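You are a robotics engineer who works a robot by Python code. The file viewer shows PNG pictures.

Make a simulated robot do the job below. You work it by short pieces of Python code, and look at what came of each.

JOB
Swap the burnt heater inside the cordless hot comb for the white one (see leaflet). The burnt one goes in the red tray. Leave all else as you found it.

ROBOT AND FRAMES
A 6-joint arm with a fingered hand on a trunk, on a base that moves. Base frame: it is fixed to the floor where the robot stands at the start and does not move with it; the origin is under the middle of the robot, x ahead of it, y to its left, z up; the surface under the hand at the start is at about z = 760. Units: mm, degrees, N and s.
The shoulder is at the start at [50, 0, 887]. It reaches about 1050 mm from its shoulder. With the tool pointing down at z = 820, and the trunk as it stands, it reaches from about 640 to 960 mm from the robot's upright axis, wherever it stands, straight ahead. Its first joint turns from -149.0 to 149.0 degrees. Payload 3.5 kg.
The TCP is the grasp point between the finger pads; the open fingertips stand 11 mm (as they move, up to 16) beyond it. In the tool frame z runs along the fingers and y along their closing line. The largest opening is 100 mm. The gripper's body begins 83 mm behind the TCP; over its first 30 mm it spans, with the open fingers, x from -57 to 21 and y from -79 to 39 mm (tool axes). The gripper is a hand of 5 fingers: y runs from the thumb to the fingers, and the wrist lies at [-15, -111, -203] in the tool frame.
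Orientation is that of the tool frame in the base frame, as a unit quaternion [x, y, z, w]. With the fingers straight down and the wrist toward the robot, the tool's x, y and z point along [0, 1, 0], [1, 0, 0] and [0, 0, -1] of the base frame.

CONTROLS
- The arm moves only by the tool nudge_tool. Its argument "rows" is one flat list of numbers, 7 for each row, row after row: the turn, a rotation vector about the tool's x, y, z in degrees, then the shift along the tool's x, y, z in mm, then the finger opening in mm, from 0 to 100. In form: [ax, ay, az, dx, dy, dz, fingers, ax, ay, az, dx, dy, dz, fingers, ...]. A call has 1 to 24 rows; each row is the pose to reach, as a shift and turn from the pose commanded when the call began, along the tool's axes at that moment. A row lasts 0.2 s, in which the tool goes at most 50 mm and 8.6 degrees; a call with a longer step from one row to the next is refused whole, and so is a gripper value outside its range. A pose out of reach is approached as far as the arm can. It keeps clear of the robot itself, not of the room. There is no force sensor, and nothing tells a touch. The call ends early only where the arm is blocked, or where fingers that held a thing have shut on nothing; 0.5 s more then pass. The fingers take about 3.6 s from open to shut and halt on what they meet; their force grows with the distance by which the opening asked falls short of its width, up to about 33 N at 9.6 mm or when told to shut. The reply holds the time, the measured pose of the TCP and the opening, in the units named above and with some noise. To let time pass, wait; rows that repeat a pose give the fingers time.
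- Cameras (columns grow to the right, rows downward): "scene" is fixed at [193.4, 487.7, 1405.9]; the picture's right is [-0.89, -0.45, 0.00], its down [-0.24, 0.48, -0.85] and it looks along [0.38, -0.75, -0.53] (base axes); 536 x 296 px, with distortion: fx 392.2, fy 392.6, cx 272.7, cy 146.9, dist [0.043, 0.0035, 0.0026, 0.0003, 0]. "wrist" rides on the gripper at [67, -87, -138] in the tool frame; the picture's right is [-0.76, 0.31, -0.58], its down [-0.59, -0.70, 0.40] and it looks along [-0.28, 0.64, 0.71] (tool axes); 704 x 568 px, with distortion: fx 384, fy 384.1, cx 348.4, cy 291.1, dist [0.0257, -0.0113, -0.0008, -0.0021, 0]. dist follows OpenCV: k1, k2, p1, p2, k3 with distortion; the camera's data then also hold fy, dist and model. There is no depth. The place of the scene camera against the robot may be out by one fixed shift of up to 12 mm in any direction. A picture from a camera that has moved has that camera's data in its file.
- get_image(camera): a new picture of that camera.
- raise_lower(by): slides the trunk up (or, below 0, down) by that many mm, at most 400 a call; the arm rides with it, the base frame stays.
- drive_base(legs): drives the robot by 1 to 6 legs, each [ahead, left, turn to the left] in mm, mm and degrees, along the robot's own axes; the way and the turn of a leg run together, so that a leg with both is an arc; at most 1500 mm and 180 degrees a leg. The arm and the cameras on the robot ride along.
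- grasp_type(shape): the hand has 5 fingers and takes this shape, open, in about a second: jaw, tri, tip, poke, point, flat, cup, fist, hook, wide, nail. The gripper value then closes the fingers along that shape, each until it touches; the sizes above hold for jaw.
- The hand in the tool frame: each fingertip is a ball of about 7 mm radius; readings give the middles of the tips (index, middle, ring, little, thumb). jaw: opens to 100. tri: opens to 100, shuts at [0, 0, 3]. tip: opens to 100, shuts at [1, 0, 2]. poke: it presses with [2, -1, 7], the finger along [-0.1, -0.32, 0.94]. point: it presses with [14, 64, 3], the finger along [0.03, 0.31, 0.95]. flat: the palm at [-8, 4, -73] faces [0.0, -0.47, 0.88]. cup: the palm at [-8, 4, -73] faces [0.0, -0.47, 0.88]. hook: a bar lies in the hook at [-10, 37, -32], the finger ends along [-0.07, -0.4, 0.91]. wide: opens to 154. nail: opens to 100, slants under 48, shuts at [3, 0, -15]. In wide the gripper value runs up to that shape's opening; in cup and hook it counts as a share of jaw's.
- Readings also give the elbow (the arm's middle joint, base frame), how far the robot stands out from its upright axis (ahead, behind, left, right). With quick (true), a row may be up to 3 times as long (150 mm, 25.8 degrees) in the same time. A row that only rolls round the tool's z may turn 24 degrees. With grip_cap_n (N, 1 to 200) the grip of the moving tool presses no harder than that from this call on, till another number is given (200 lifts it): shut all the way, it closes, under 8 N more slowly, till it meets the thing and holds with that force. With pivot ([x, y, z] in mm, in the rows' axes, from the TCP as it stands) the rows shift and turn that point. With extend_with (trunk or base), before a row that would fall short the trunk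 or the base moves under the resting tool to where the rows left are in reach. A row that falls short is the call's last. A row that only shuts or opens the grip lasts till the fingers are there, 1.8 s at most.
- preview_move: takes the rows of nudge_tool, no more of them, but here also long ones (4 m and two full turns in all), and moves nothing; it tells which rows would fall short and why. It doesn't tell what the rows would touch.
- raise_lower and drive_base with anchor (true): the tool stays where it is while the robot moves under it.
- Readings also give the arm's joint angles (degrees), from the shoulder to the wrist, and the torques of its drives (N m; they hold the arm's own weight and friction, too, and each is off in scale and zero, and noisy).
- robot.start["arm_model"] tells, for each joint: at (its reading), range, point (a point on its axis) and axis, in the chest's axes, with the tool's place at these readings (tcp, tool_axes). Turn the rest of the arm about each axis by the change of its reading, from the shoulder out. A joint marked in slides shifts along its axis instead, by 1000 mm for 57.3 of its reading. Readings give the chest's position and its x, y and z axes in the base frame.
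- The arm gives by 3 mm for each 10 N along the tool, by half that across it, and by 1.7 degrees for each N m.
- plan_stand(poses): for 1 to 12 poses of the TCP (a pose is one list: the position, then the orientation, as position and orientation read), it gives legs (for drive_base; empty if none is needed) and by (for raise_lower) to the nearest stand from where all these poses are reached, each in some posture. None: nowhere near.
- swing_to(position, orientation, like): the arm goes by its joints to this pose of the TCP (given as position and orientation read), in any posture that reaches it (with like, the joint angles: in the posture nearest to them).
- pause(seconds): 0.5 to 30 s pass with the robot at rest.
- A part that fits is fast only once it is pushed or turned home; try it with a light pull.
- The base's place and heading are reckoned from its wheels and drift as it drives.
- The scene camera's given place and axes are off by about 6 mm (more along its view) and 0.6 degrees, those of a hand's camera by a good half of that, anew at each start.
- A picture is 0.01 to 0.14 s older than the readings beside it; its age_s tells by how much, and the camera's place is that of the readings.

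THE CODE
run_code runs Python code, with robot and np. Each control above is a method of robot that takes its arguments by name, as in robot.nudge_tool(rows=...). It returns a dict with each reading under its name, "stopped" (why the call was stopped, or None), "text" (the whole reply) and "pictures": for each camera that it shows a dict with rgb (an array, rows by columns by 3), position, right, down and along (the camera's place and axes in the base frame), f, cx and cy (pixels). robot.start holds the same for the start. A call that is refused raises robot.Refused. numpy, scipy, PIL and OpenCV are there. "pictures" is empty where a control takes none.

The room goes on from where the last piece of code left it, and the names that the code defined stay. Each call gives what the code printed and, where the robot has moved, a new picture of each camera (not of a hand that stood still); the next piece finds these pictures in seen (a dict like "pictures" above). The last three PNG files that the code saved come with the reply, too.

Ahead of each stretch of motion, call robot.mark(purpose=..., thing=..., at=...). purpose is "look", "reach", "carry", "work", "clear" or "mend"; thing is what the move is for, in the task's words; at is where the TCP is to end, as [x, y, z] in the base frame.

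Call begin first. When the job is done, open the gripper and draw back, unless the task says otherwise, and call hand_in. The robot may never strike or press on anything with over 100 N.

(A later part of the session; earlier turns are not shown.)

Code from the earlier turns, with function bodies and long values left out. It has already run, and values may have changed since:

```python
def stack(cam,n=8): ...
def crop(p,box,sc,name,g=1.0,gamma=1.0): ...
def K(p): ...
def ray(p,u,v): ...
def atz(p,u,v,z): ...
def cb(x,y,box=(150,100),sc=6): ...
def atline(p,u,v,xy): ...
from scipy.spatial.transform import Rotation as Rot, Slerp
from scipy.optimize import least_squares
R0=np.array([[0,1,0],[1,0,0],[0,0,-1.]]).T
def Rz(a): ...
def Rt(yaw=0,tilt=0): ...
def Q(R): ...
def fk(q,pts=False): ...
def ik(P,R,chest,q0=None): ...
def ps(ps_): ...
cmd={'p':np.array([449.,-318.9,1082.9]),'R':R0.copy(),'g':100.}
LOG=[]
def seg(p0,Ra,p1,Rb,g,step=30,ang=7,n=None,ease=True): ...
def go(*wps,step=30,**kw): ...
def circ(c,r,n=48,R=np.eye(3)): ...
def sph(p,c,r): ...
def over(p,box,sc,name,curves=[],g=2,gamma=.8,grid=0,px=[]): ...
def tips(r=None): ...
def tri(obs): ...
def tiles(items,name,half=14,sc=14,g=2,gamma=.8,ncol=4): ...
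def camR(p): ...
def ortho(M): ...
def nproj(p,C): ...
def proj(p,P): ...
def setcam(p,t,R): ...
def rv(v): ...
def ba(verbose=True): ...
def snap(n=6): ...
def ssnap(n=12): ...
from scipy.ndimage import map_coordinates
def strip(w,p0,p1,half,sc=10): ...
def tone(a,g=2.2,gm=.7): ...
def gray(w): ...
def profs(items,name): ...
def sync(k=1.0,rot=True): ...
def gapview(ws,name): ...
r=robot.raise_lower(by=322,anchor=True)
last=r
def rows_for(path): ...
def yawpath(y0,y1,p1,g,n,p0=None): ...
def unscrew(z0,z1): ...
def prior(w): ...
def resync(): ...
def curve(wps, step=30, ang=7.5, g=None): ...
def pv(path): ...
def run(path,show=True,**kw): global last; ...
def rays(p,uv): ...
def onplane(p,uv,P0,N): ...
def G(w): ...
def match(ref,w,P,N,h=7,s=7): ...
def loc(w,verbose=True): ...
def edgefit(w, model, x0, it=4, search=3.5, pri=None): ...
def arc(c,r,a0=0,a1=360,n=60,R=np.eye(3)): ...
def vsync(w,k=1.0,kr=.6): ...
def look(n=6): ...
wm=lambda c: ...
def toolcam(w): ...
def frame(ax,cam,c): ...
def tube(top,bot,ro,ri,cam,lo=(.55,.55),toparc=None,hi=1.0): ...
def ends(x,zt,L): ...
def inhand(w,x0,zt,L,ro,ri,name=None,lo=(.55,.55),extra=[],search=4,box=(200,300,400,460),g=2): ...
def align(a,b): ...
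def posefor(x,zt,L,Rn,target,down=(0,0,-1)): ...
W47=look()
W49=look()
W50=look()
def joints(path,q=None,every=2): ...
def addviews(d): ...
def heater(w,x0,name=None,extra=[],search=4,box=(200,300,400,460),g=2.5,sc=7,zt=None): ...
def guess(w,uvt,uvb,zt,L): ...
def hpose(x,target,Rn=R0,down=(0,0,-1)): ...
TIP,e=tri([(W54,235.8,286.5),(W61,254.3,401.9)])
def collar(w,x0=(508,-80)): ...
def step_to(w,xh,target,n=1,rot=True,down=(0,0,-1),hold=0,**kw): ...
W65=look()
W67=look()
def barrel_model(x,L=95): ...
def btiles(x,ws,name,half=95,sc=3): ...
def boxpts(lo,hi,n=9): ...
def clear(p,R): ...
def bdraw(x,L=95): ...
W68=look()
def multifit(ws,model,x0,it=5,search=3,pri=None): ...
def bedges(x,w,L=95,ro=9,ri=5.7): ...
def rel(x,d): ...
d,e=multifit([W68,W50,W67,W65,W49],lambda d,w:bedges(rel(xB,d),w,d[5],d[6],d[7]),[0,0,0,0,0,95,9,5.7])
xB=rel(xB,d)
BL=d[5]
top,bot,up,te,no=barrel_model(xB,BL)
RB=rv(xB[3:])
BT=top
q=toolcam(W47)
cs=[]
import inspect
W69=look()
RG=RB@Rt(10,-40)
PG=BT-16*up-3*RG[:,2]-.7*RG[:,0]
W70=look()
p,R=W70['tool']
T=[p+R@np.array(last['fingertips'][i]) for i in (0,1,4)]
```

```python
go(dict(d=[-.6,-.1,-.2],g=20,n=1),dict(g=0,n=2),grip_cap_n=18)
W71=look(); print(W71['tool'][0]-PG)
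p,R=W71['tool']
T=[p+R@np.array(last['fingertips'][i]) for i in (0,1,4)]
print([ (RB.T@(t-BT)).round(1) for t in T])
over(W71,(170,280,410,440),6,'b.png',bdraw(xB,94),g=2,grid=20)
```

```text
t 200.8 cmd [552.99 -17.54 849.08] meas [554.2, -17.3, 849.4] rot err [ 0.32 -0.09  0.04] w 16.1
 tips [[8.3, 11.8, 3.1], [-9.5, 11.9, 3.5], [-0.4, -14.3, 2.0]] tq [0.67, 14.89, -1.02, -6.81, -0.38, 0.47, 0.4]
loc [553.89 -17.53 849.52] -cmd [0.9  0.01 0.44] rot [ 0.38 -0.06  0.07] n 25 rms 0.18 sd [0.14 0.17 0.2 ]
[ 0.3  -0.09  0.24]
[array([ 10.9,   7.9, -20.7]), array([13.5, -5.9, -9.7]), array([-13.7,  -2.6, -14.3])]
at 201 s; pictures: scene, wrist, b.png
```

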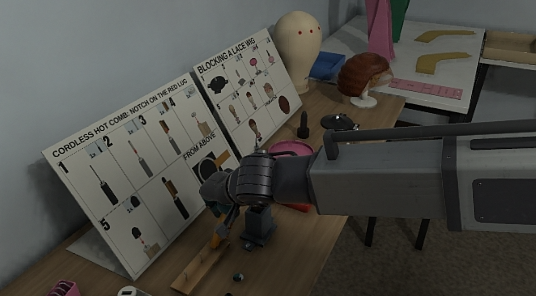

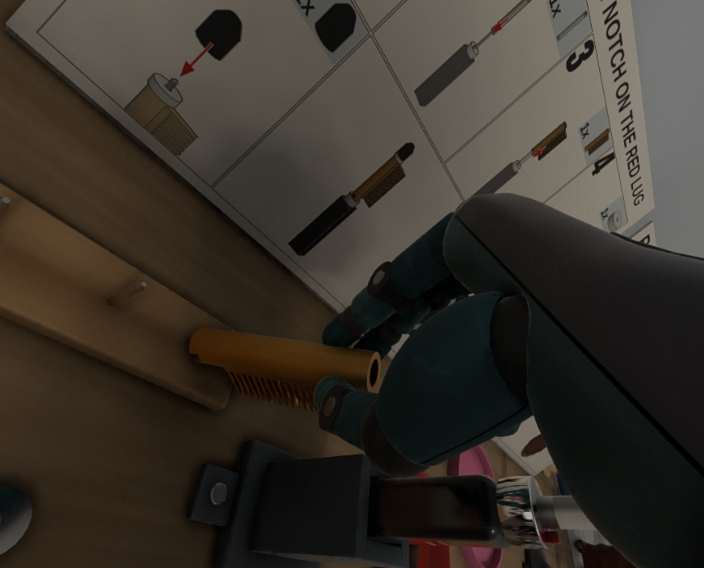

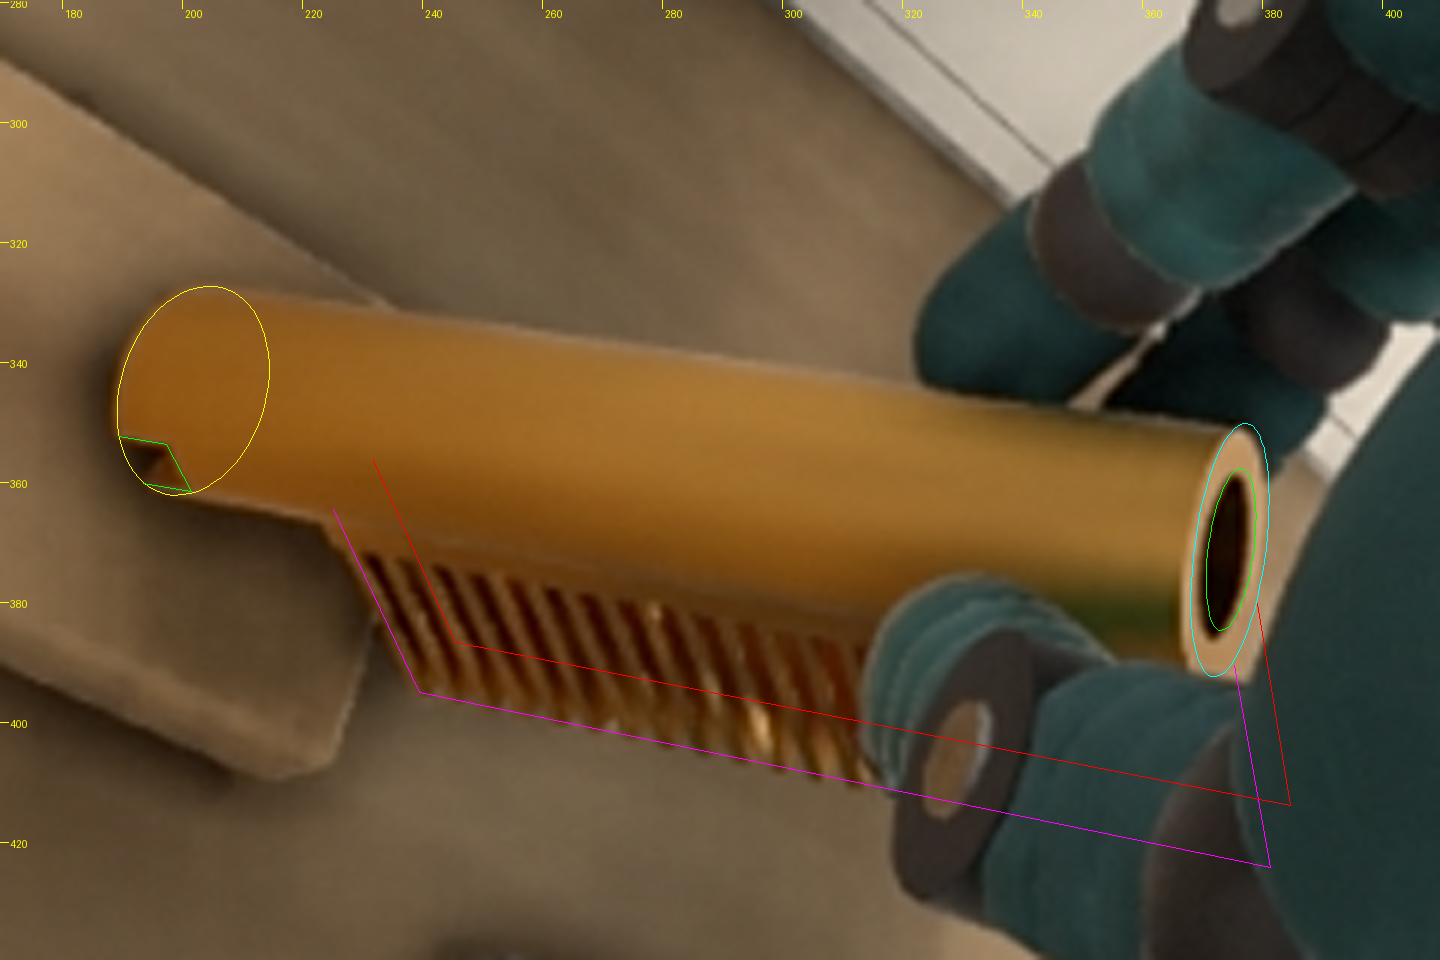

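```python
def bfit(w,x0,L=94,pri=None,search=3):
    f=lambda d,w:bedges(rel(x0,d),w,L)
    d,e=multifit([w],f,np.zeros(5),pri=pri,search=search); return rel(x0,d),d,e
visB=lambda uv: ~((uv[:,0]>222)&(uv[:,0]<366)&(uv[:,1]>358+(uv[:,0]-222)*.13)) & ~(uv[:,1]>389)
W71['vis']=visB
foot0=barrel_model(xB,94)[1]
x71,d,e=bfit(W71,xB); print(d,e,barrel_model(x71,94)[1]-foot0)
x71,d,e=bfit(W71,xB,pri=lambda d:(barrel_model(rel(xB,d),94)[1]-foot0)*.7); print(d,e,barrel_model(x71,94)[1]-foot0)
def tohand(x,w):
    p,R=w['tool']; return R.T@(x[:3]-p),R.T@rv(x[3:6])
def toworld(h,p,R): return np.r_[p+R@h[0],np.degrees(Rot.from_matrix(R@h[1]).as_rotvec())]
H71=tohand(x71,W71); print(H71)
over(W71,(170,280,410,440),6,'b.png',bdraw(x71,94),g=2,grid=20)
def handfor(h,top,Rb=np.eye(3)):
    R=Rb@h[1].T; return np.array(top)-R@h[0],R
pU,RU=handfor(H71,[508.36,-79.55,1012.8+10+94]); print(pU,np.degrees(Rot.from_matrix(RU@Rt(10,-40).T).as_rotvec()))
p0=cmd['p'].copy(); Rg=cmd['R'].copy(); hdir=np.array([up[0],up[1],0]); hdir/=np.linalg.norm(hdir)
p1=p0+hdir*1.5+[0,0,8]; p2=p0+hdir*2.5+[0,0,34]
print(clear(p1,Rg),clear(p2,Rg))
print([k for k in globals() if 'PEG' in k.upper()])
```

```text
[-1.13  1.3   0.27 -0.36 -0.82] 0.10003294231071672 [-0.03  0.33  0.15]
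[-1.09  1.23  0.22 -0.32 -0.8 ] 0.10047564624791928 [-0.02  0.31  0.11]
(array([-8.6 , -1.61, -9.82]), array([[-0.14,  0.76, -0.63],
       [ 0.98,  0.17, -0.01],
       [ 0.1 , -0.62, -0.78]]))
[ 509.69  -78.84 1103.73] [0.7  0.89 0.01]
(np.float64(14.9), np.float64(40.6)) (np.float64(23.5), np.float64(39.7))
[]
at 201 s; pictures: b.png
```

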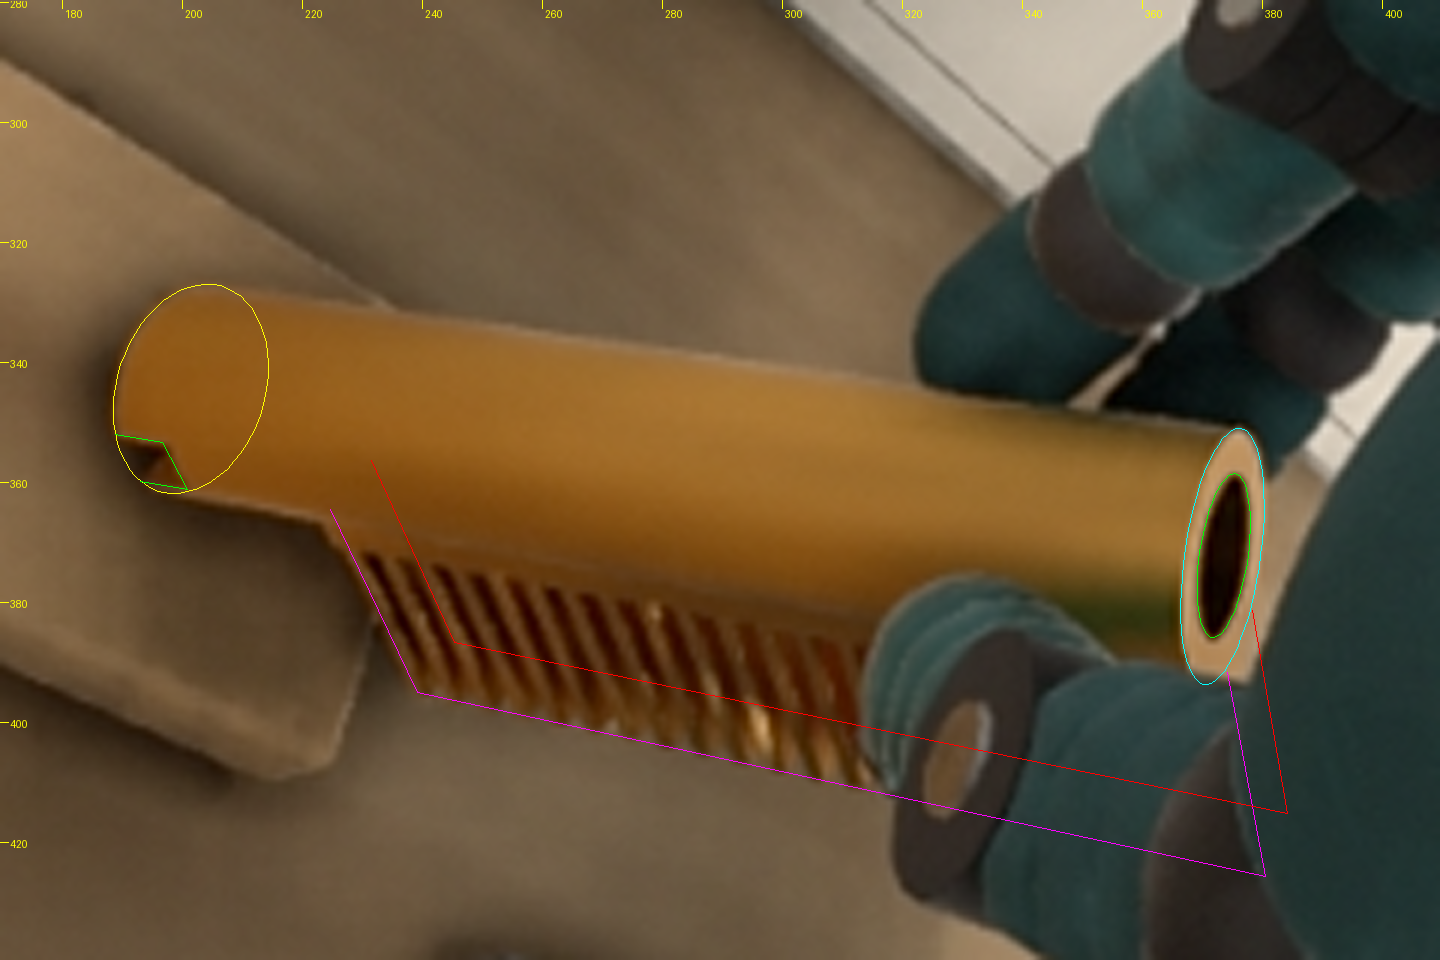

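```python
robot.mark(purpose='carry',thing='comb barrel',at=[509.7,-78.8,986.0])
go(dict(p=p1,n=2,ease=False),dict(p=p2,n=3,ease=False))
W72=look(); W72['vis']=visB
x72p=toworld(H71,*W72['tool'])
x72,d,e=bfit(W72,x72p,search=4); print(d,e,barrel_model(x72,94)[1]-barrel_model(x72p,94)[1])
over(W72,(130,270,410,440),5,'b.png',bdraw(x72p,94),g=2,grid=20)
```

```text
t 202.3 cmd [551.76 -19.73 883.08] meas [550.5, -18.9, 882.9] rot err [ 0.32 -0.09  0.04] w 9.0
 tips [[8.4, 8.8, 2.6], [-10.1, 10.7, 3.5], [-2.2, -13.4, 2.2]] tq [-0.47, 16.44, -1.14, -5.61, -0.32, 0.77, 0.39]
loc [550.35 -19.77 884.02] -cmd [-1.41 -0.04  0.94] rot [ 0.38 -0.03  0.04] n 28 rms 0.13 sd [0.12 0.18 0.22]
[-6.23 12.32  7.77 -5.6  -4.24] 0.16386610755251557 [-2.59  1.63  5.5 ]
at 202 s; pictures: scene, wrist, b.png
```

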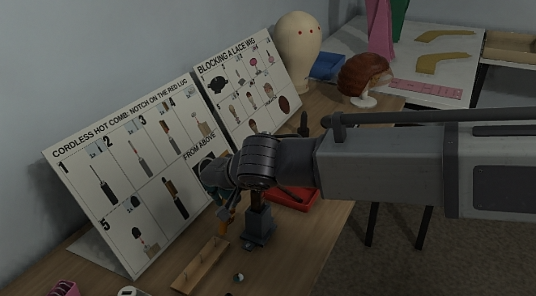

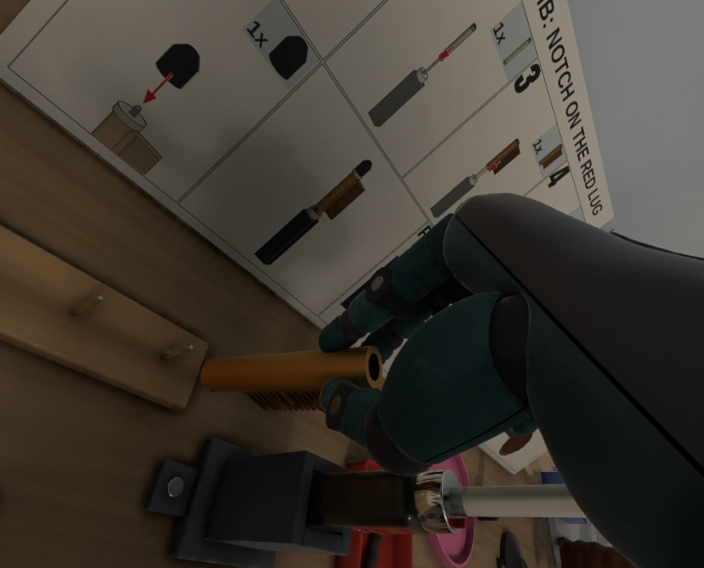

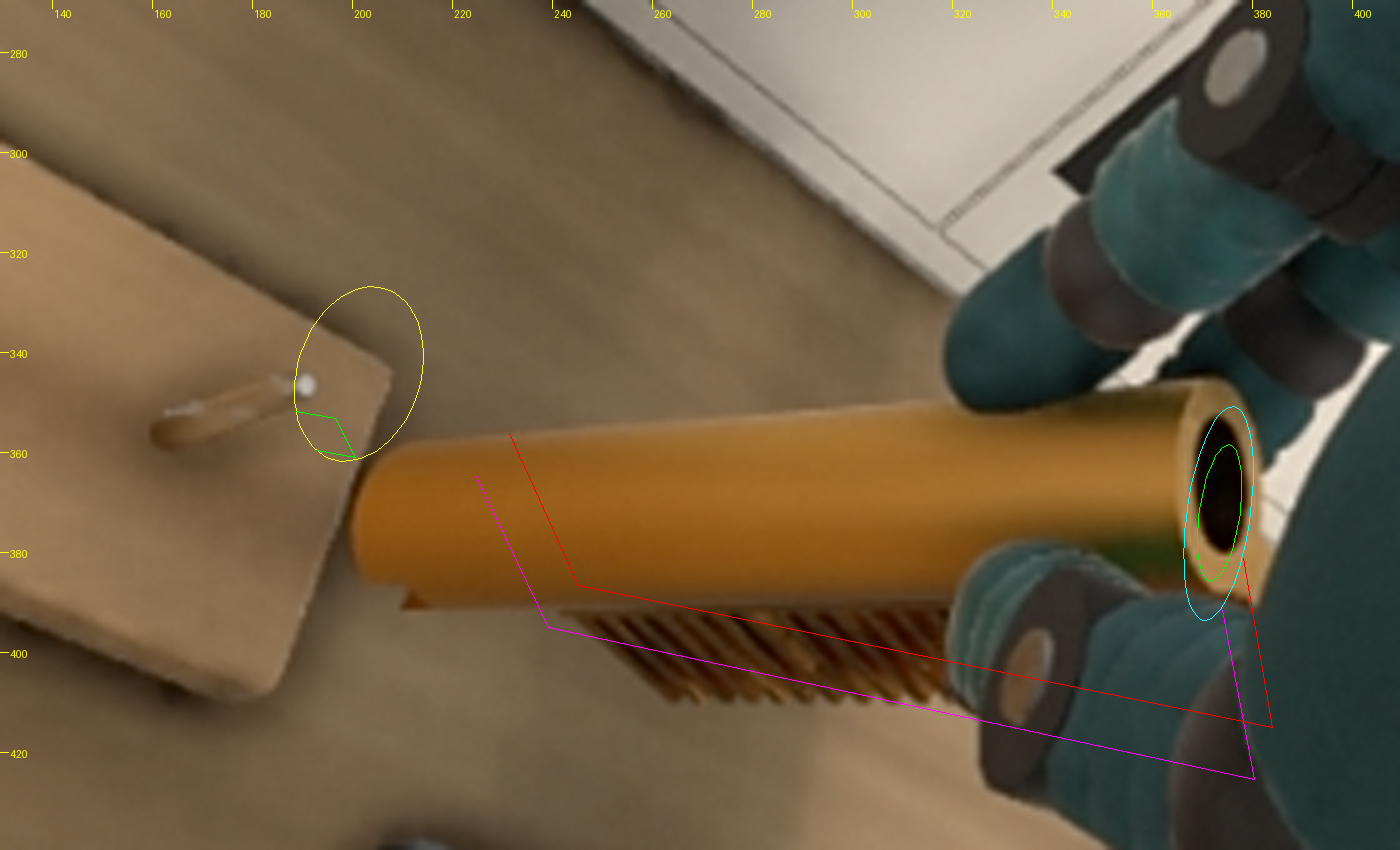

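```python
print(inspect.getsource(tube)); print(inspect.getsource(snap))
W73=look(); 
visB=lambda uv: ~((uv[:,0]>238)&(uv[:,0]<366)&(uv[:,1]>376)) & ~((uv[:,1]>384)&(uv[:,0]>366))
W73['vis']=visB; W72['vis']=visB
def f(d):
    x=rel(x72p,d); t,b,*_=barrel_model(x,94)
    return np.r_[proj(W72,t)[0]-[373.6,366.3],proj(W72,b)[0]-[212.5,374.5],.05*d[:3]]
d=least_squares(f,np.zeros(5)).x; print(d); xi=rel(x72p,d)
for w in (W72,W73):
    x,d,e=bfit(w,xi); print(x,d,e,barrel_model(x,94)[1],barrel_model(x,94)[2])
x73=x
over(W73,(170,290,410,440),6,'b.png',bdraw(x73,94),g=2,grid=20)
r=robot.get_image(camera='wrist'); print(r['t'],r['fingertips'],r['gripper_width'])
p,R=W73['tool']
print([ (rv(x73[3:]).T@(p+R@np.array(r['fingertips'][i])-x73[:3])).round(1) for i in (0,1,4)])
```

```text
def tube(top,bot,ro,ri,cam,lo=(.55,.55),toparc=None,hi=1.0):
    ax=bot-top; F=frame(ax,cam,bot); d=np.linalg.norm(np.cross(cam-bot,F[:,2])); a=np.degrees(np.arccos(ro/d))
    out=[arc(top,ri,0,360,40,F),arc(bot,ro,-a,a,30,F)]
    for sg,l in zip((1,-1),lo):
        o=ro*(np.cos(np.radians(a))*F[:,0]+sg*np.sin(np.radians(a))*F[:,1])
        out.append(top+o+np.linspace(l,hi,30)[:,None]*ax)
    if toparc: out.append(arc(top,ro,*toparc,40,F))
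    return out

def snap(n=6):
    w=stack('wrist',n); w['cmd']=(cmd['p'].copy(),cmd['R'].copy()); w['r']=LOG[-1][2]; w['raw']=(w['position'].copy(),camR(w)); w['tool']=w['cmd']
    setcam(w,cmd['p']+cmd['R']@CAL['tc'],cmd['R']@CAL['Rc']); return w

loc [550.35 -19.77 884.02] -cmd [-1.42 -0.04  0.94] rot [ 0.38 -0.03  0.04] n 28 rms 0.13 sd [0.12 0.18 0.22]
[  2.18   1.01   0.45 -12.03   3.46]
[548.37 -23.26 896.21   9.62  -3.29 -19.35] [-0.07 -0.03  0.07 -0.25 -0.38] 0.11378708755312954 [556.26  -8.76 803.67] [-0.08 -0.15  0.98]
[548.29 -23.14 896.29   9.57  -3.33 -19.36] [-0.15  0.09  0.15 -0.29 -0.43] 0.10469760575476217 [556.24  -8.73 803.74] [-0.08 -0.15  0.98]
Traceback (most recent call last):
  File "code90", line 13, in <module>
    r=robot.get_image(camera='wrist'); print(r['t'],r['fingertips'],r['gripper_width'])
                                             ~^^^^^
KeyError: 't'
at 202 s; pictures: b.png
```

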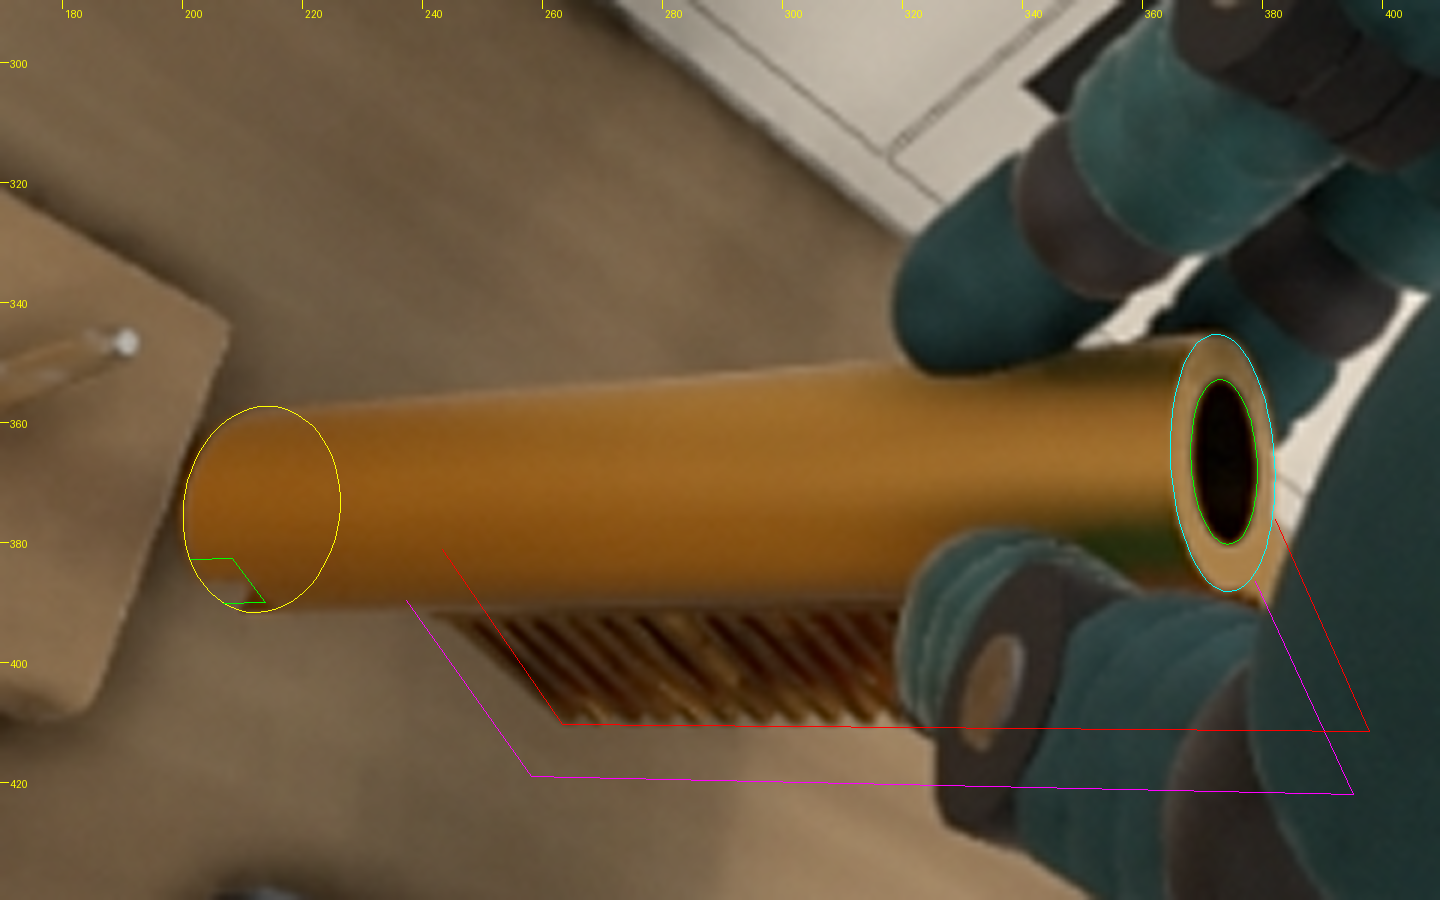

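```python
def roll(x,a): return np.r_[x[:3],np.degrees(Rot.from_matrix(rv(x[3:6])@rv([0,0,a])).as_rotvec())]
def tline(x,L=94):
    top,bot,up,te,no=barrel_model(x,L); return top+te*32.5+no*3-np.linspace(52,80,30)[:,None]*up
for a in (-20,-10,0,10,15,20,25):
    print(a,proj(W73,tline(roll(x73,a))[[0,-1]]).ravel())
p,R=W73['tool']
for w,x in ((W71,x71),(W73,x73)):
    p,R=w['tool']
    Q=[ (rv(x[3:]).T@(p+R@np.array(w['r']['fingertips'][i])-x[:3])) for i in (0,1,4)]
    print([(q.round(1),round(np.hypot(*q[:2]),1),round(np.degrees(np.arctan2(q[1],q[0])))) for q in Q])
print(tohand(x73,W73))
# earlier barrel grip for comparison
for L_ in LOG:
    r=L_[2]
    if 120<r['t']<165: print(r['t'],L_[0].round(1),np.degrees(Rot.from_matrix(R0.T@L_[1]).as_rotvec()).round(1),r['gripper_width'],[r['fingertips'][i] for i in (0,1,4)])
```

```text
-20 [290.3  434.32 246.92 432.58]
-10 [296.4  427.77 253.72 426.46]
0 [301.62 419.93 259.61 419.09]
10 [305.92 411.09 264.53 410.77]
15 [307.7  406.37 266.59 406.32]
20 [309.24 401.51 268.39 401.72]
25 [310.53 396.52 269.93 397.01]
[(array([ 12.1,   7.2, -20.9]), np.float64(14.0), 31), (array([14.8, -6.6, -9.9]), np.float64(16.2), -24), (array([-12.5,  -3.3, -14.2]), np.float64(12.9), -165)]
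[(array([  8.5,   9.4, -18.3]), np.float64(12.7), 48), (array([ 12.6,  -7. , -10.4]), np.float64(14.4), -29), (array([-12.1,  -3.5, -14.7]), np.float64(12.6), -164)]
(array([ -7.32,   0.24, -10.61]), array([[-0.11,  0.88, -0.46],
       [ 0.98,  0.17,  0.08],
       [ 0.14, -0.44, -0.88]]))
121.5 [470. 110. 790.] [0. 0. 0.] 13.5 [[8.2, 12.6, 3.0], [-8.4, 10.9, 3.1], [0.4, -15.2, 1.8]]
122.6 [467.  108.  772.8] [0. 0. 0.] 13.3 [[8.2, 12.6, 3.0], [-8.4, 10.9, 3.1], [-0.5, -15.2, 1.2]]
124.3 [467.  108.  772.8] [0. 0. 0.] 37.4 [[9.3, 25.0, 4.7], [-9.0, 25.3, 4.2], [-0.1, -26.7, 3.3]]
127.0 [ 507.7  -79.3 1040. ] [0. 0. 0.] 37.2 [[9.3, 25.0, 4.7], [-9.0, 25.3, 4.2], [-0.1, -26.7, 3.3]]
128.0 [ 507.6  -80.  1006.6] [ 0. -0. -0.] 32.2 [[9.3, 25.0, 4.7], [-9.6, 23.2, 4.6], [0.3, -21.9, 1.8]]
129.9 [ 507.6  -80.2 1006. ] [0. 0. 0.] 14.3 [[8.6, 13.4, 2.9], [-7.5, 13.9, 3.6], [0.6, -14.9, 2.5]]
131.5 [ 507.6  -80.2 1040. ] [0. 0. 0.] 14.1 [[8.8, 13.2, 4.5], [-9.1, 12.6, 4.2], [1.1, -14.2, 2.7]]
134.8 [485.   52.  771.2] [0. 0. 0.] 14.0 [[9.0, 13.1, 2.9], [-9.1, 12.6, 4.2], [0.1, -15.2, 2.8]]
136.7 [485.  52. 772.] [0. 0. 0.] 34.0 [[8.3, 20.2, 3.2], [-9.4, 22.5, 2.3], [1.4, -22.2, 2.3]]
139.7 [ 507.7  -80.2 1015. ] [  0.   0. -20.] 33.8 [[8.8, 24.3, 3.9], [-9.1, 24.9, 3.7], [0.1, -25.3, 4.1]]
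140.7 [507.9 -80.7 987. ] [  0.  -0. -20.] 28.1 [[8.7, 21.0, 3.5], [-9.0, 21.4, 4.1], [0.1, -22.0, 3.2]]
142.6 [507.9 -79.3 987. ] [  0.  -0. -20.] 8.4 [[8.8, 11.5, 2.9], [-8.5, 9.4, 3.2], [0.5, -13.6, 2.0]]
144.7 [ 507.9  -80.5 1045. ] [  0.   -0.  -20.1] 7.7 [[8.8, 11.5, 2.9], [-8.5, 9.4, 3.2], [0.6, -13.2, 3.3]]
146.5 [ 507.6  -80.7 1114. ] [  0.  -0. -20.] 7.7 [[8.8, 11.5, 2.9], [-7.7, 8.5, 4.6], [0.4, -13.1, 2.5]]
149.5 [566.5   0.  895. ] [ 0.  0. 10.] 7.7 [[7.8, 11.2, 2.8], [-8.7, 9.2, 3.6], [1.0, -13.3, 2.9]]
151.3 [567.9   3.7 859.5] [ 0.9 -3.2 10. ] 7.7 [[7.8, 11.2, 2.8], [-8.7, 9.2, 3.6], [1.0, -13.3, 2.9]]
151.9 [567.6   2.9 855.3] [ 0.9 -3.2 10. ] 7.7 [[7.8, 11.2, 2.8], [-8.7, 9.2, 3.6], [1.0, -13.3, 2.9]]
152.4 [567.6   2.9 853.5] [ 0.9 -3.2 10. ] 7.7 [[7.8, 11.2, 2.8], [-8.7, 9.2, 3.6], [1.0, -13.3, 2.9]]
154.1 [567.6   2.9 853.5] [ 0.9 -3.2 10. ] 29.8 [[8.9, 21.8, 4.0], [-7.6, 21.5, 4.8], [0.3, -23.9, 2.9]]
155.4 [562.  12. 925.] [  0.5 -12.    5. ] 38.5 [[8.8, 26.7, 4.5], [-8.3, 26.7, 3.9], [0.0, -28.3, 3.1]]
158.6 [501.  -63.6 946. ] [-17.3 -88.8 -17.3] 35.0 [[9.2, 23.6, 4.2], [-9.8, 23.2, 3.1], [0.1, -24.9, 3.1]]
161.5 [506.7 -77.8 947. ] [-17.3 -88.8 -17.3] 6.8 [[8.1, 9.2, 2.7], [-9.3, 9.5, 2.6], [-0.4, -10.8, 2.6]]
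162.9 [506.7 -77.8 977. ] [-17.4 -88.8 -17. ] 5.7 [[8.5, 9.2, 2.7], [-7.4, 8.7, 3.0], [-0.3, -11.9, 3.3]]
164.8 [ 506.3  -77.8 1069. ] [-17.4 -88.8 -17. ] 6.3 [[9.6, 7.1, 2.1], [-9.3, 8.3, 3.2], [-0.9, -11.5, 1.8]]
at 202 s; pictures: none, as the robot has not moved
```

```python
x73=roll(x73,10.5); H73=tohand(x73,W73)
pU,RU=handfor(H73,[508.36,-79.55,1012.8+10+94]); print(pU,np.degrees(Rot.from_matrix(RU@Rt(0,-28).T).as_rotvec()))
Rg=cmd['R'].copy(); Rm=Slerp([0,1],Rot.from_matrix([Rg,RU]))(.5).as_matrix()
path=curve([([556,-14,950],Rm),([552,-18,1050],RU),([536,-40,1105],RU),(pU+[0,0,0],RU)],step=24,ang=5)
for q,R,g in path:
    x=toworld(H73,q,R); t,b,u_,te_,_=barrel_model(x,94)
    print(q.round(),clear(q,R),b.round(),(b+te_*32.5+13*u_).round())
pv(path)
```

```text
[ 509.12  -77.98 1104.03] [ 0.44 -4.36 -0.89]
[554. -17. 906.] (np.float64(28.6), np.float64(43.9)) [559.  -8. 825.] [554. -42. 834.]
[555. -15. 929.] (np.float64(33.9), np.float64(49.1)) [559.  -8. 848.] [555. -42. 857.]
[556. -14. 952.] (np.float64(36.8), np.float64(57.8)) [558.  -9. 870.] [555. -43. 881.]
[556. -14. 975.] (np.float64(37.4), np.float64(69.5)) [557. -11. 894.] [555. -44. 905.]
[555. -15. 998.] (np.float64(41.0), np.float64(83.9)) [556. -13. 917.] [554. -46. 928.]
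[ 554.  -16. 1021.] (np.float64(39.1), np.float64(100.2)) [554. -16. 940.] [553. -49. 952.]
[ 552.  -17. 1044.] (np.float64(44.6), np.float64(117.3)) [552. -19. 962.] [552. -51. 975.]
[ 550.  -21. 1068.] (np.float64(59.8), np.float64(135.8)) [549. -22. 986.] [549. -55. 999.]
[ 544.  -29. 1093.] (np.float64(78.8), np.float64(155.0)) [ 543.  -31. 1012.] [ 543.  -63. 1025.]
[ 536.  -40. 1105.] (np.float64(84.4), np.float64(162.1)) [ 535.  -42. 1024.] [ 535.  -74. 1037.]
[ 524.  -56. 1105.] (np.float64(77.9), np.float64(158.2)) [ 524.  -58. 1024.] [ 524.  -90. 1037.]
[ 509.  -78. 1104.] (np.float64(72.8), np.float64(155.1)) [ 508.  -80. 1023.] [ 508. -112. 1036.]
at 202 s; pictures: scene, wrist
```

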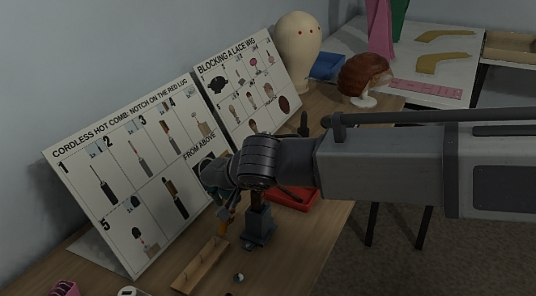

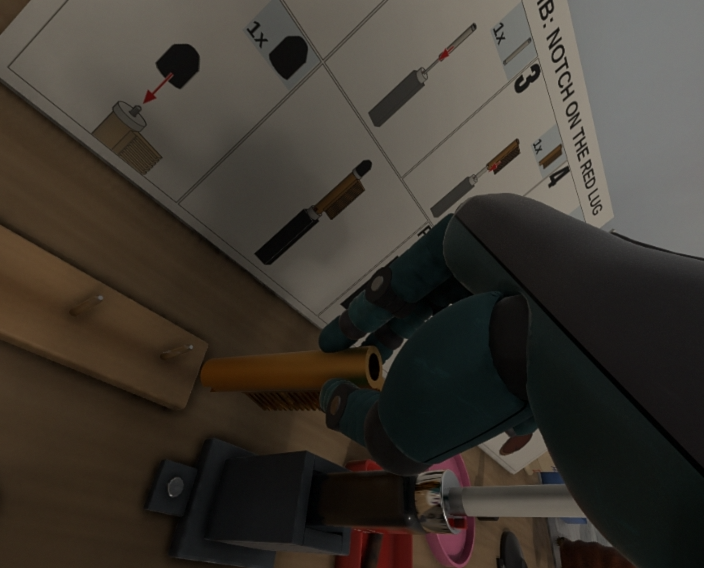

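```python
print(pv(path+[(pU-[0,0,z],RU,0) for z in (40,80,120)]))
```

```text
every row is in reach
at 202 s; pictures: scene, wrist
```

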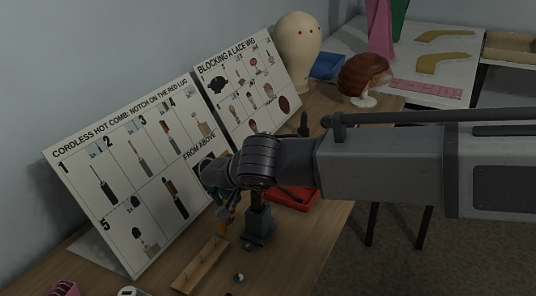

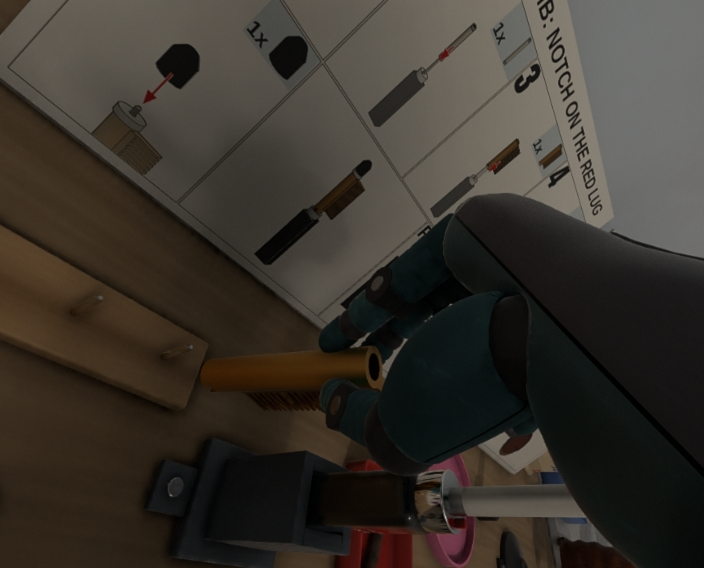

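```python
path[-1:]=[((path[-2][0]*.3+pU*.7),RU,0),(pU,RU,0)]
run(path)
W74=look(8); W74['vis']=visB
xp=toworld(H73,*W74['tool'])
over(W74,(130,290,410,450),5,'b.png',bdraw(xp,94)+[np.array([TIP]),circ([508.3,-79.6,992.3],5.4)],g=2,grid=20)
```

```text
t 205.3 cmd [ 509.12  -77.98 1104.03] meas [507.5, -77.1, 1104.4] rot err [0.3  0.07 0.13] w 12.2
 tips [[9.0, 10.9, 2.9], [-8.7, 9.9, 1.3], [0.8, -13.1, 2.2]] tq [-0.95, 15.14, -1.1, 3.12, -0.39, 1.06, 0.48]
loc [ 508.97  -77.94 1104.88] -cmd [-0.15  0.04  0.86] rot [0.43 0.05 0.09] n 46 rms 0.09 sd [0.26 0.27 0.25]
at 205 s; pictures: scene, wrist, b.png
```

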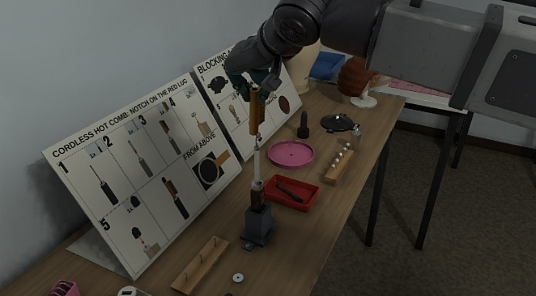

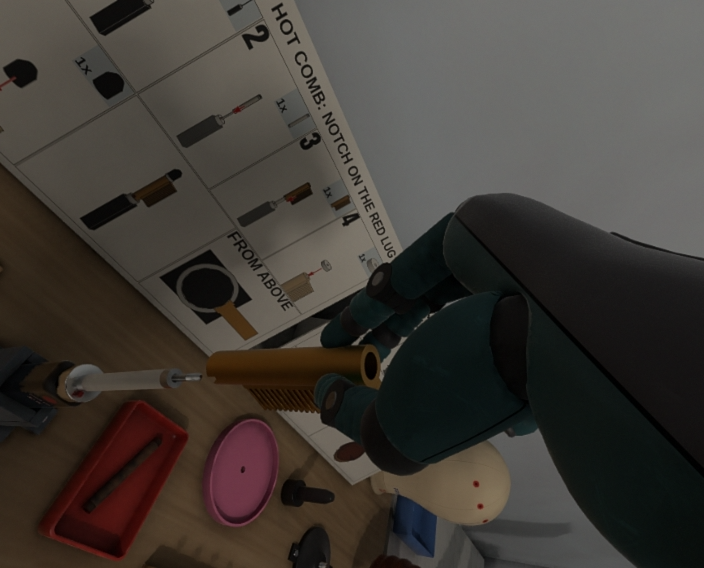

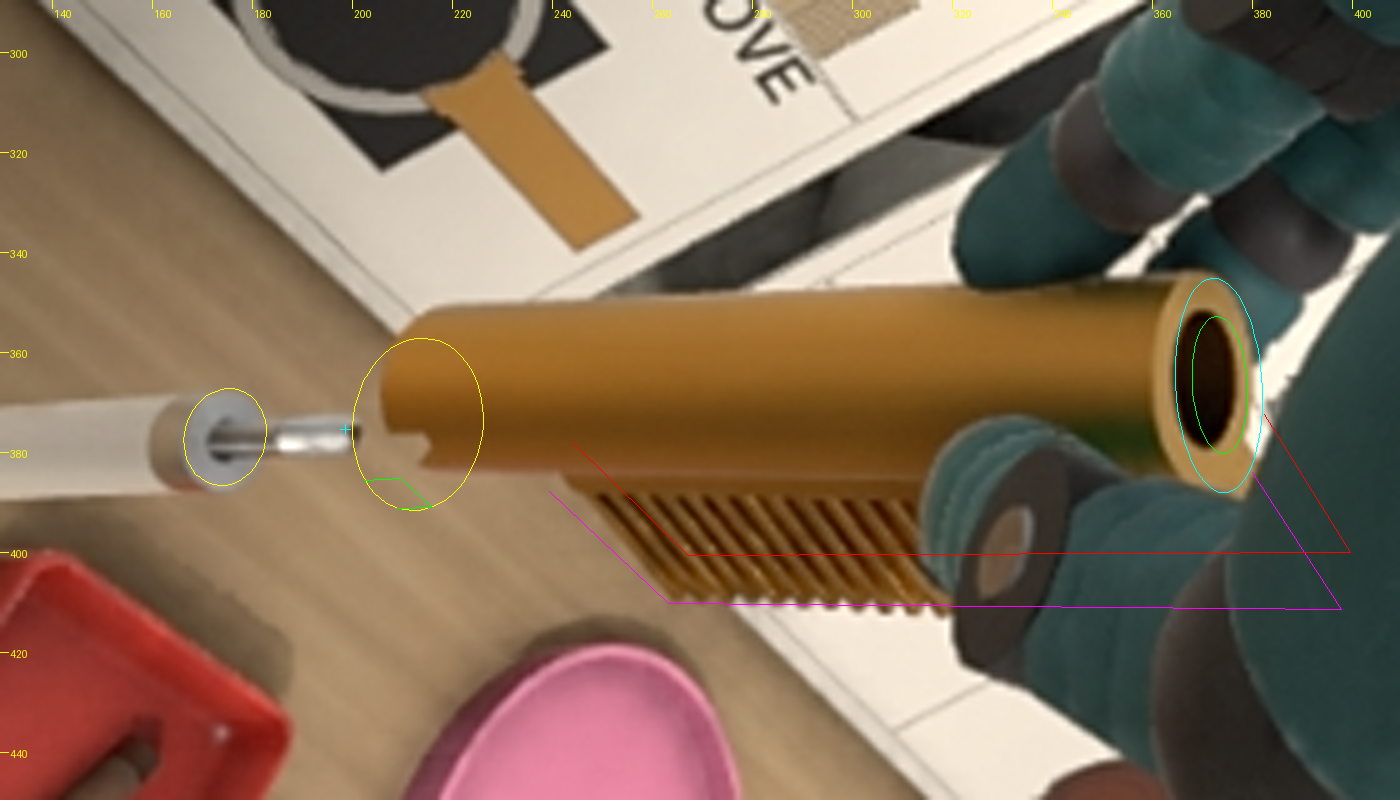

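```python
def binit(w,x0,ut,ub):
    def f(d):
        x=rel(x0,d); t,b,*_=barrel_model(x,94)
        return np.r_[proj(w,t)[0]-ut,proj(w,b)[0]-ub,.05*d[:3]]
    return rel(x0,least_squares(f,np.zeros(5)).x)
xi=binit(W74,xp,[370.5,365.3],[219,367])
x74,d,e=bfit(W74,xi); print(x74,d,e,barrel_model(x74,94)[1])
def rollfit(w,x):
    a,e=multifit([{k:v for k,v in w.items() if k!='vis'}],lambda a,w:[tline(roll(x,a[0]))],[0.],search=4); return roll(x,a[0]),a[0]
for a in (-10,-5,0): print(a,proj(W74,tline(roll(x74,a))[[0,-1]]).ravel())
def hmodel(x,w):
    top=np.array([x[0],x[1],x[4]]); bot=np.array([x[2],x[3],904.2]); c=tube(top,bot,5.4,2.2,w['position'],lo=(.1,.1),hi=.8)
    return [arc(top,5.4,0,360,40),c[2],c[3]]
def hfit(w,x0=(508.3,-79.6,508.3,-79.6),z=992.3):
    x,e=multifit([{k:v for k,v in w.items() if k!='vis'}],lambda x,w:hmodel(np.r_[x,z],w),x0,search=2.5); return x,e
h74,e=hfit(W74); print(h74,e,collar(W74))
over(W74,(50,330,410,430),4,'b.png',bdraw(x74,94)+hmodel(np.r_[h74,992.3],W74),g=2,grid=20)
S=ssnap(); over(S,(235,75,285,205),9,'s.png',bdraw(x74,94)[:3]+hmodel(np.r_[h74,992.3],S),g=2,grid=10)
```

```text
[ 507.34  -77.46 1117.19   -1.58   -3.9     0.07] [-0.99  1.35  0.78 -0.58 -0.52] 0.18911375223817684 [ 513.74  -80.05 1023.45]
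-10 [303.5  414.42 264.12 411.61]
-5 [306.03 410.19 266.89 407.68]
0 [308.32 405.73 269.39 403.53]
[507.9  -79.76 501.91 -71.17] 0.20340174178256448 [507.89 -79.71  12.46]
at 205 s; pictures: b.png, s.png
```

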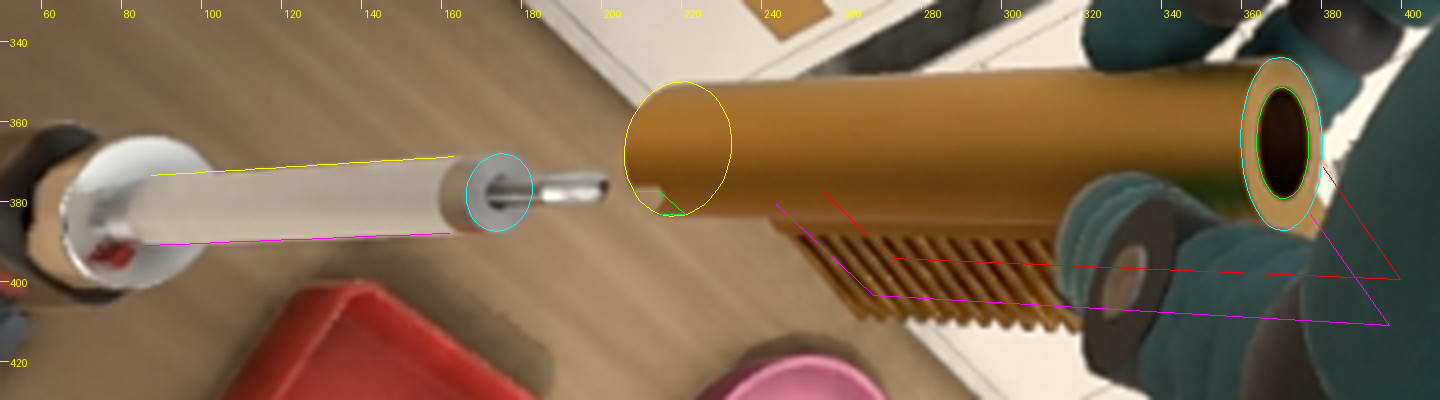

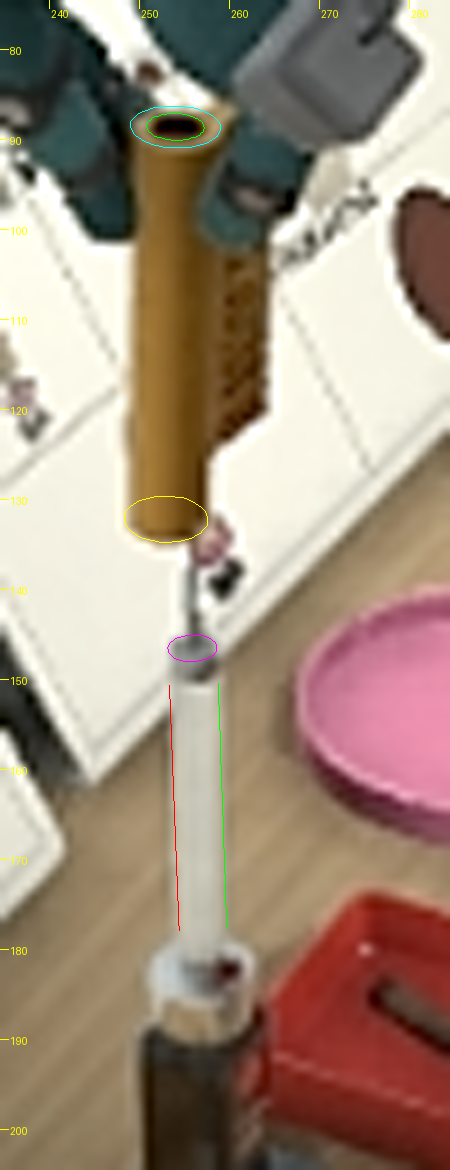

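```python
x74=roll(x74,-7.5); H74=tohand(x74,W74)
def bmove(w,x,foot,yaw=0,kr=1.,lean=(0,0)):
    # relative correction so that the barrel stands upright with its foot at `foot`
    h=tohand(x,w); p,R=w['tool']
    dR=Rot.from_matrix(rv([lean[0],lean[1],0])@rv([0,0,yaw])@rv(x[3:]).T).as_rotvec()*kr; dR=Rot.from_rotvec(dR).as_matrix()
    b=barrel_model(x,94)[1]; pn=np.array(foot)-dR@(b-p)
    print('dp',(pn-p).round(2),'dR',np.degrees(Rot.from_matrix(dR).as_rotvec()).round(2))
    return cmd['p']+pn-p,dR@cmd['R']
pn,Rn=bmove(W74,x74,[507.9,-79.76,1017])
go(dict(p=pn,R=Rn,n=4))
def bstep(H,n=8,box=(130,320,410,440),sc=5):
    w=look(n); w['vis']=visB; xp=toworld(H,*w['tool'])
    x,d,e=bfit(w,xp,search=4); x,d2,e=bfit(w,x); x,a=rollfit(w,x)
    print('barrel',x,'foot',barrel_model(x,94)[1],'d',d,'roll',round(a,1),'res %.2f'%e)
    over(w,box,sc,'b.png',bdraw(x,94),g=2,grid=20)
    return w,x,tohand(x,w)
W75,x75,H75=bstep(H74)
def htop(w,a0=0,a1=360,x0=(508,-79.7)):
    x,e=multifit([{k:v for k,v in w.items() if k!='vis'}],lambda x,w:[arc([x[0],x[1],992.3],5.4,a0,a1,40)],x0,search=2.); return x
print(htop(W75),collar(W75))
```

```text
dp [-0.27 -1.86 -6.28] dR [1.32 4.   7.43]
t 206.5 cmd [ 508.85  -79.83 1097.74] meas [509.4, -80.4, 1097.7] rot err [ 0.3  -0.21  0.09] w 9.5
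 tips [[8.3, 9.4, 2.6], [-8.7, 9.9, 1.3], [0.3, -13.5, 1.5]] tq [-0.15, 14.51, -0.99, 2.97, -0.19, 1.3, 0.45]
loc [ 509.69  -81.13 1098.68] -cmd [ 0.84 -1.29  0.93] rot [ 0.2  -0.1   0.11] n 48 rms 0.07 sd [0.27 0.24 0.24]
barrel [ 508.69  -81.63 1110.94   -0.29   -0.46    3.15] foot [ 509.46  -82.09 1016.95] d [-0.18 -0.58 -0.11 -0.05 -0.27] roll 3.1 res 0.11
[508.01 -79.97] [507.97 -79.85  12.49]
at 207 s; pictures: scene, wrist, b.png
```

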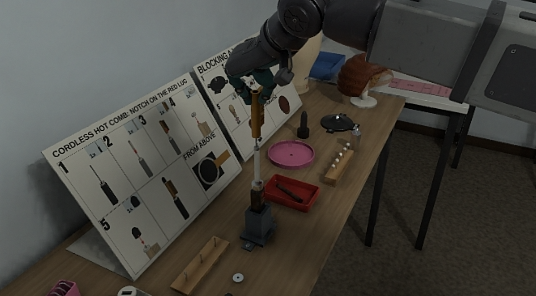

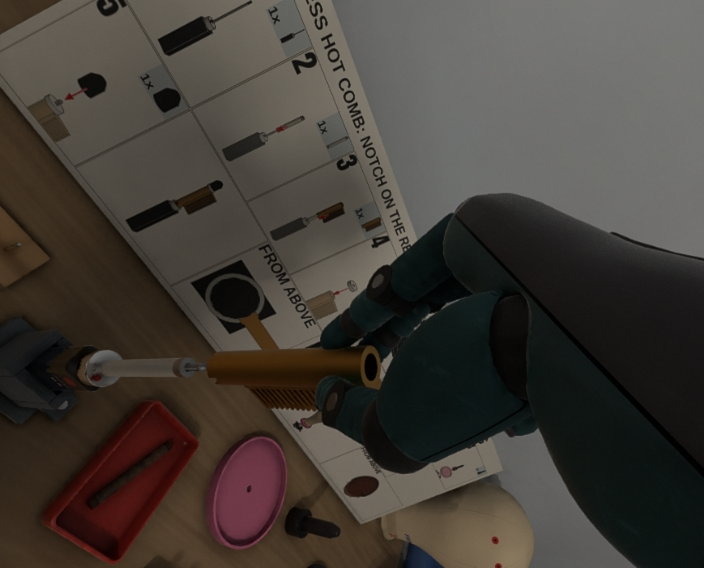

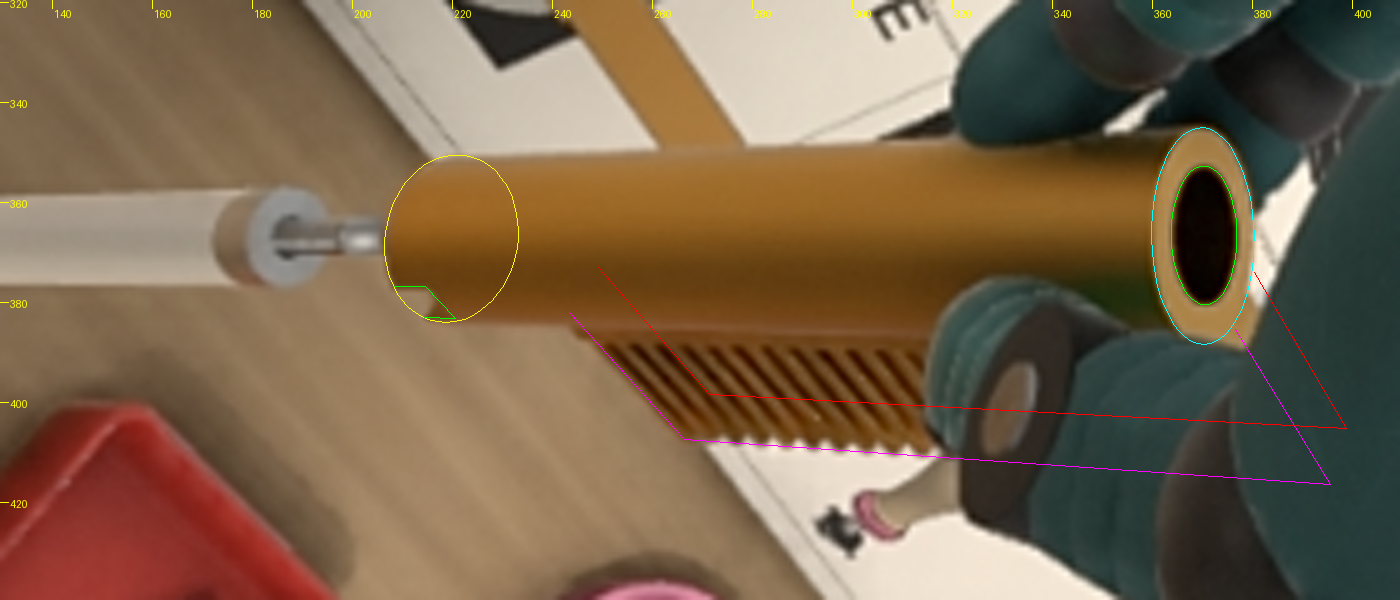

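```python
pn,Rn=bmove(W75,x75,[508.2,-80.3,1015.5],yaw=2,kr=.7)
go(dict(p=pn,R=Rn,n=2),dict(d=[0,0,-12],n=3))
W76,x76,H76=bstep(H75)
print(htop(W76,30,230),collar(W76))
S=ssnap(20); over(S,(240,125,275,160),24,'s.png',bdraw(x76,94)[2:3]+[arc([508,-79.97,992.3],5.4)],g=2,grid=10)
```

```text
dp [-0.78  1.5  -1.45] dR [ 0.2   0.33 -0.8 ]
t 207.8 cmd [ 508.06  -78.33 1084.3 ] meas [508.5, -77.3, 1085.9] rot err [ 0.34 -0.13  0.06] w 9.5
 tips [[8.3, 9.4, 2.6], [-8.7, 9.9, 1.3], [0.3, -13.5, 1.5]] tq [-0.24, 14.58, -0.99, 2.92, -0.19, 1.28, 0.47]
loc [ 508.67  -78.94 1085.75] -cmd [ 0.61 -0.6   1.46] rot [0.3  0.01 0.01] n 49 rms 0.08 sd [0.25 0.24 0.24]
barrel [ 507.61  -79.32 1098.15   -0.04   -0.05    2.46] foot [ 507.69  -79.39 1004.15] d [-0.2   0.22  0.18 -0.08 -0.04] roll 0.2 res 0.11
[507.95 -79.83] [507.96 -79.77  12.45]
at 208 s; pictures: scene, wrist, b.png, s.png
```

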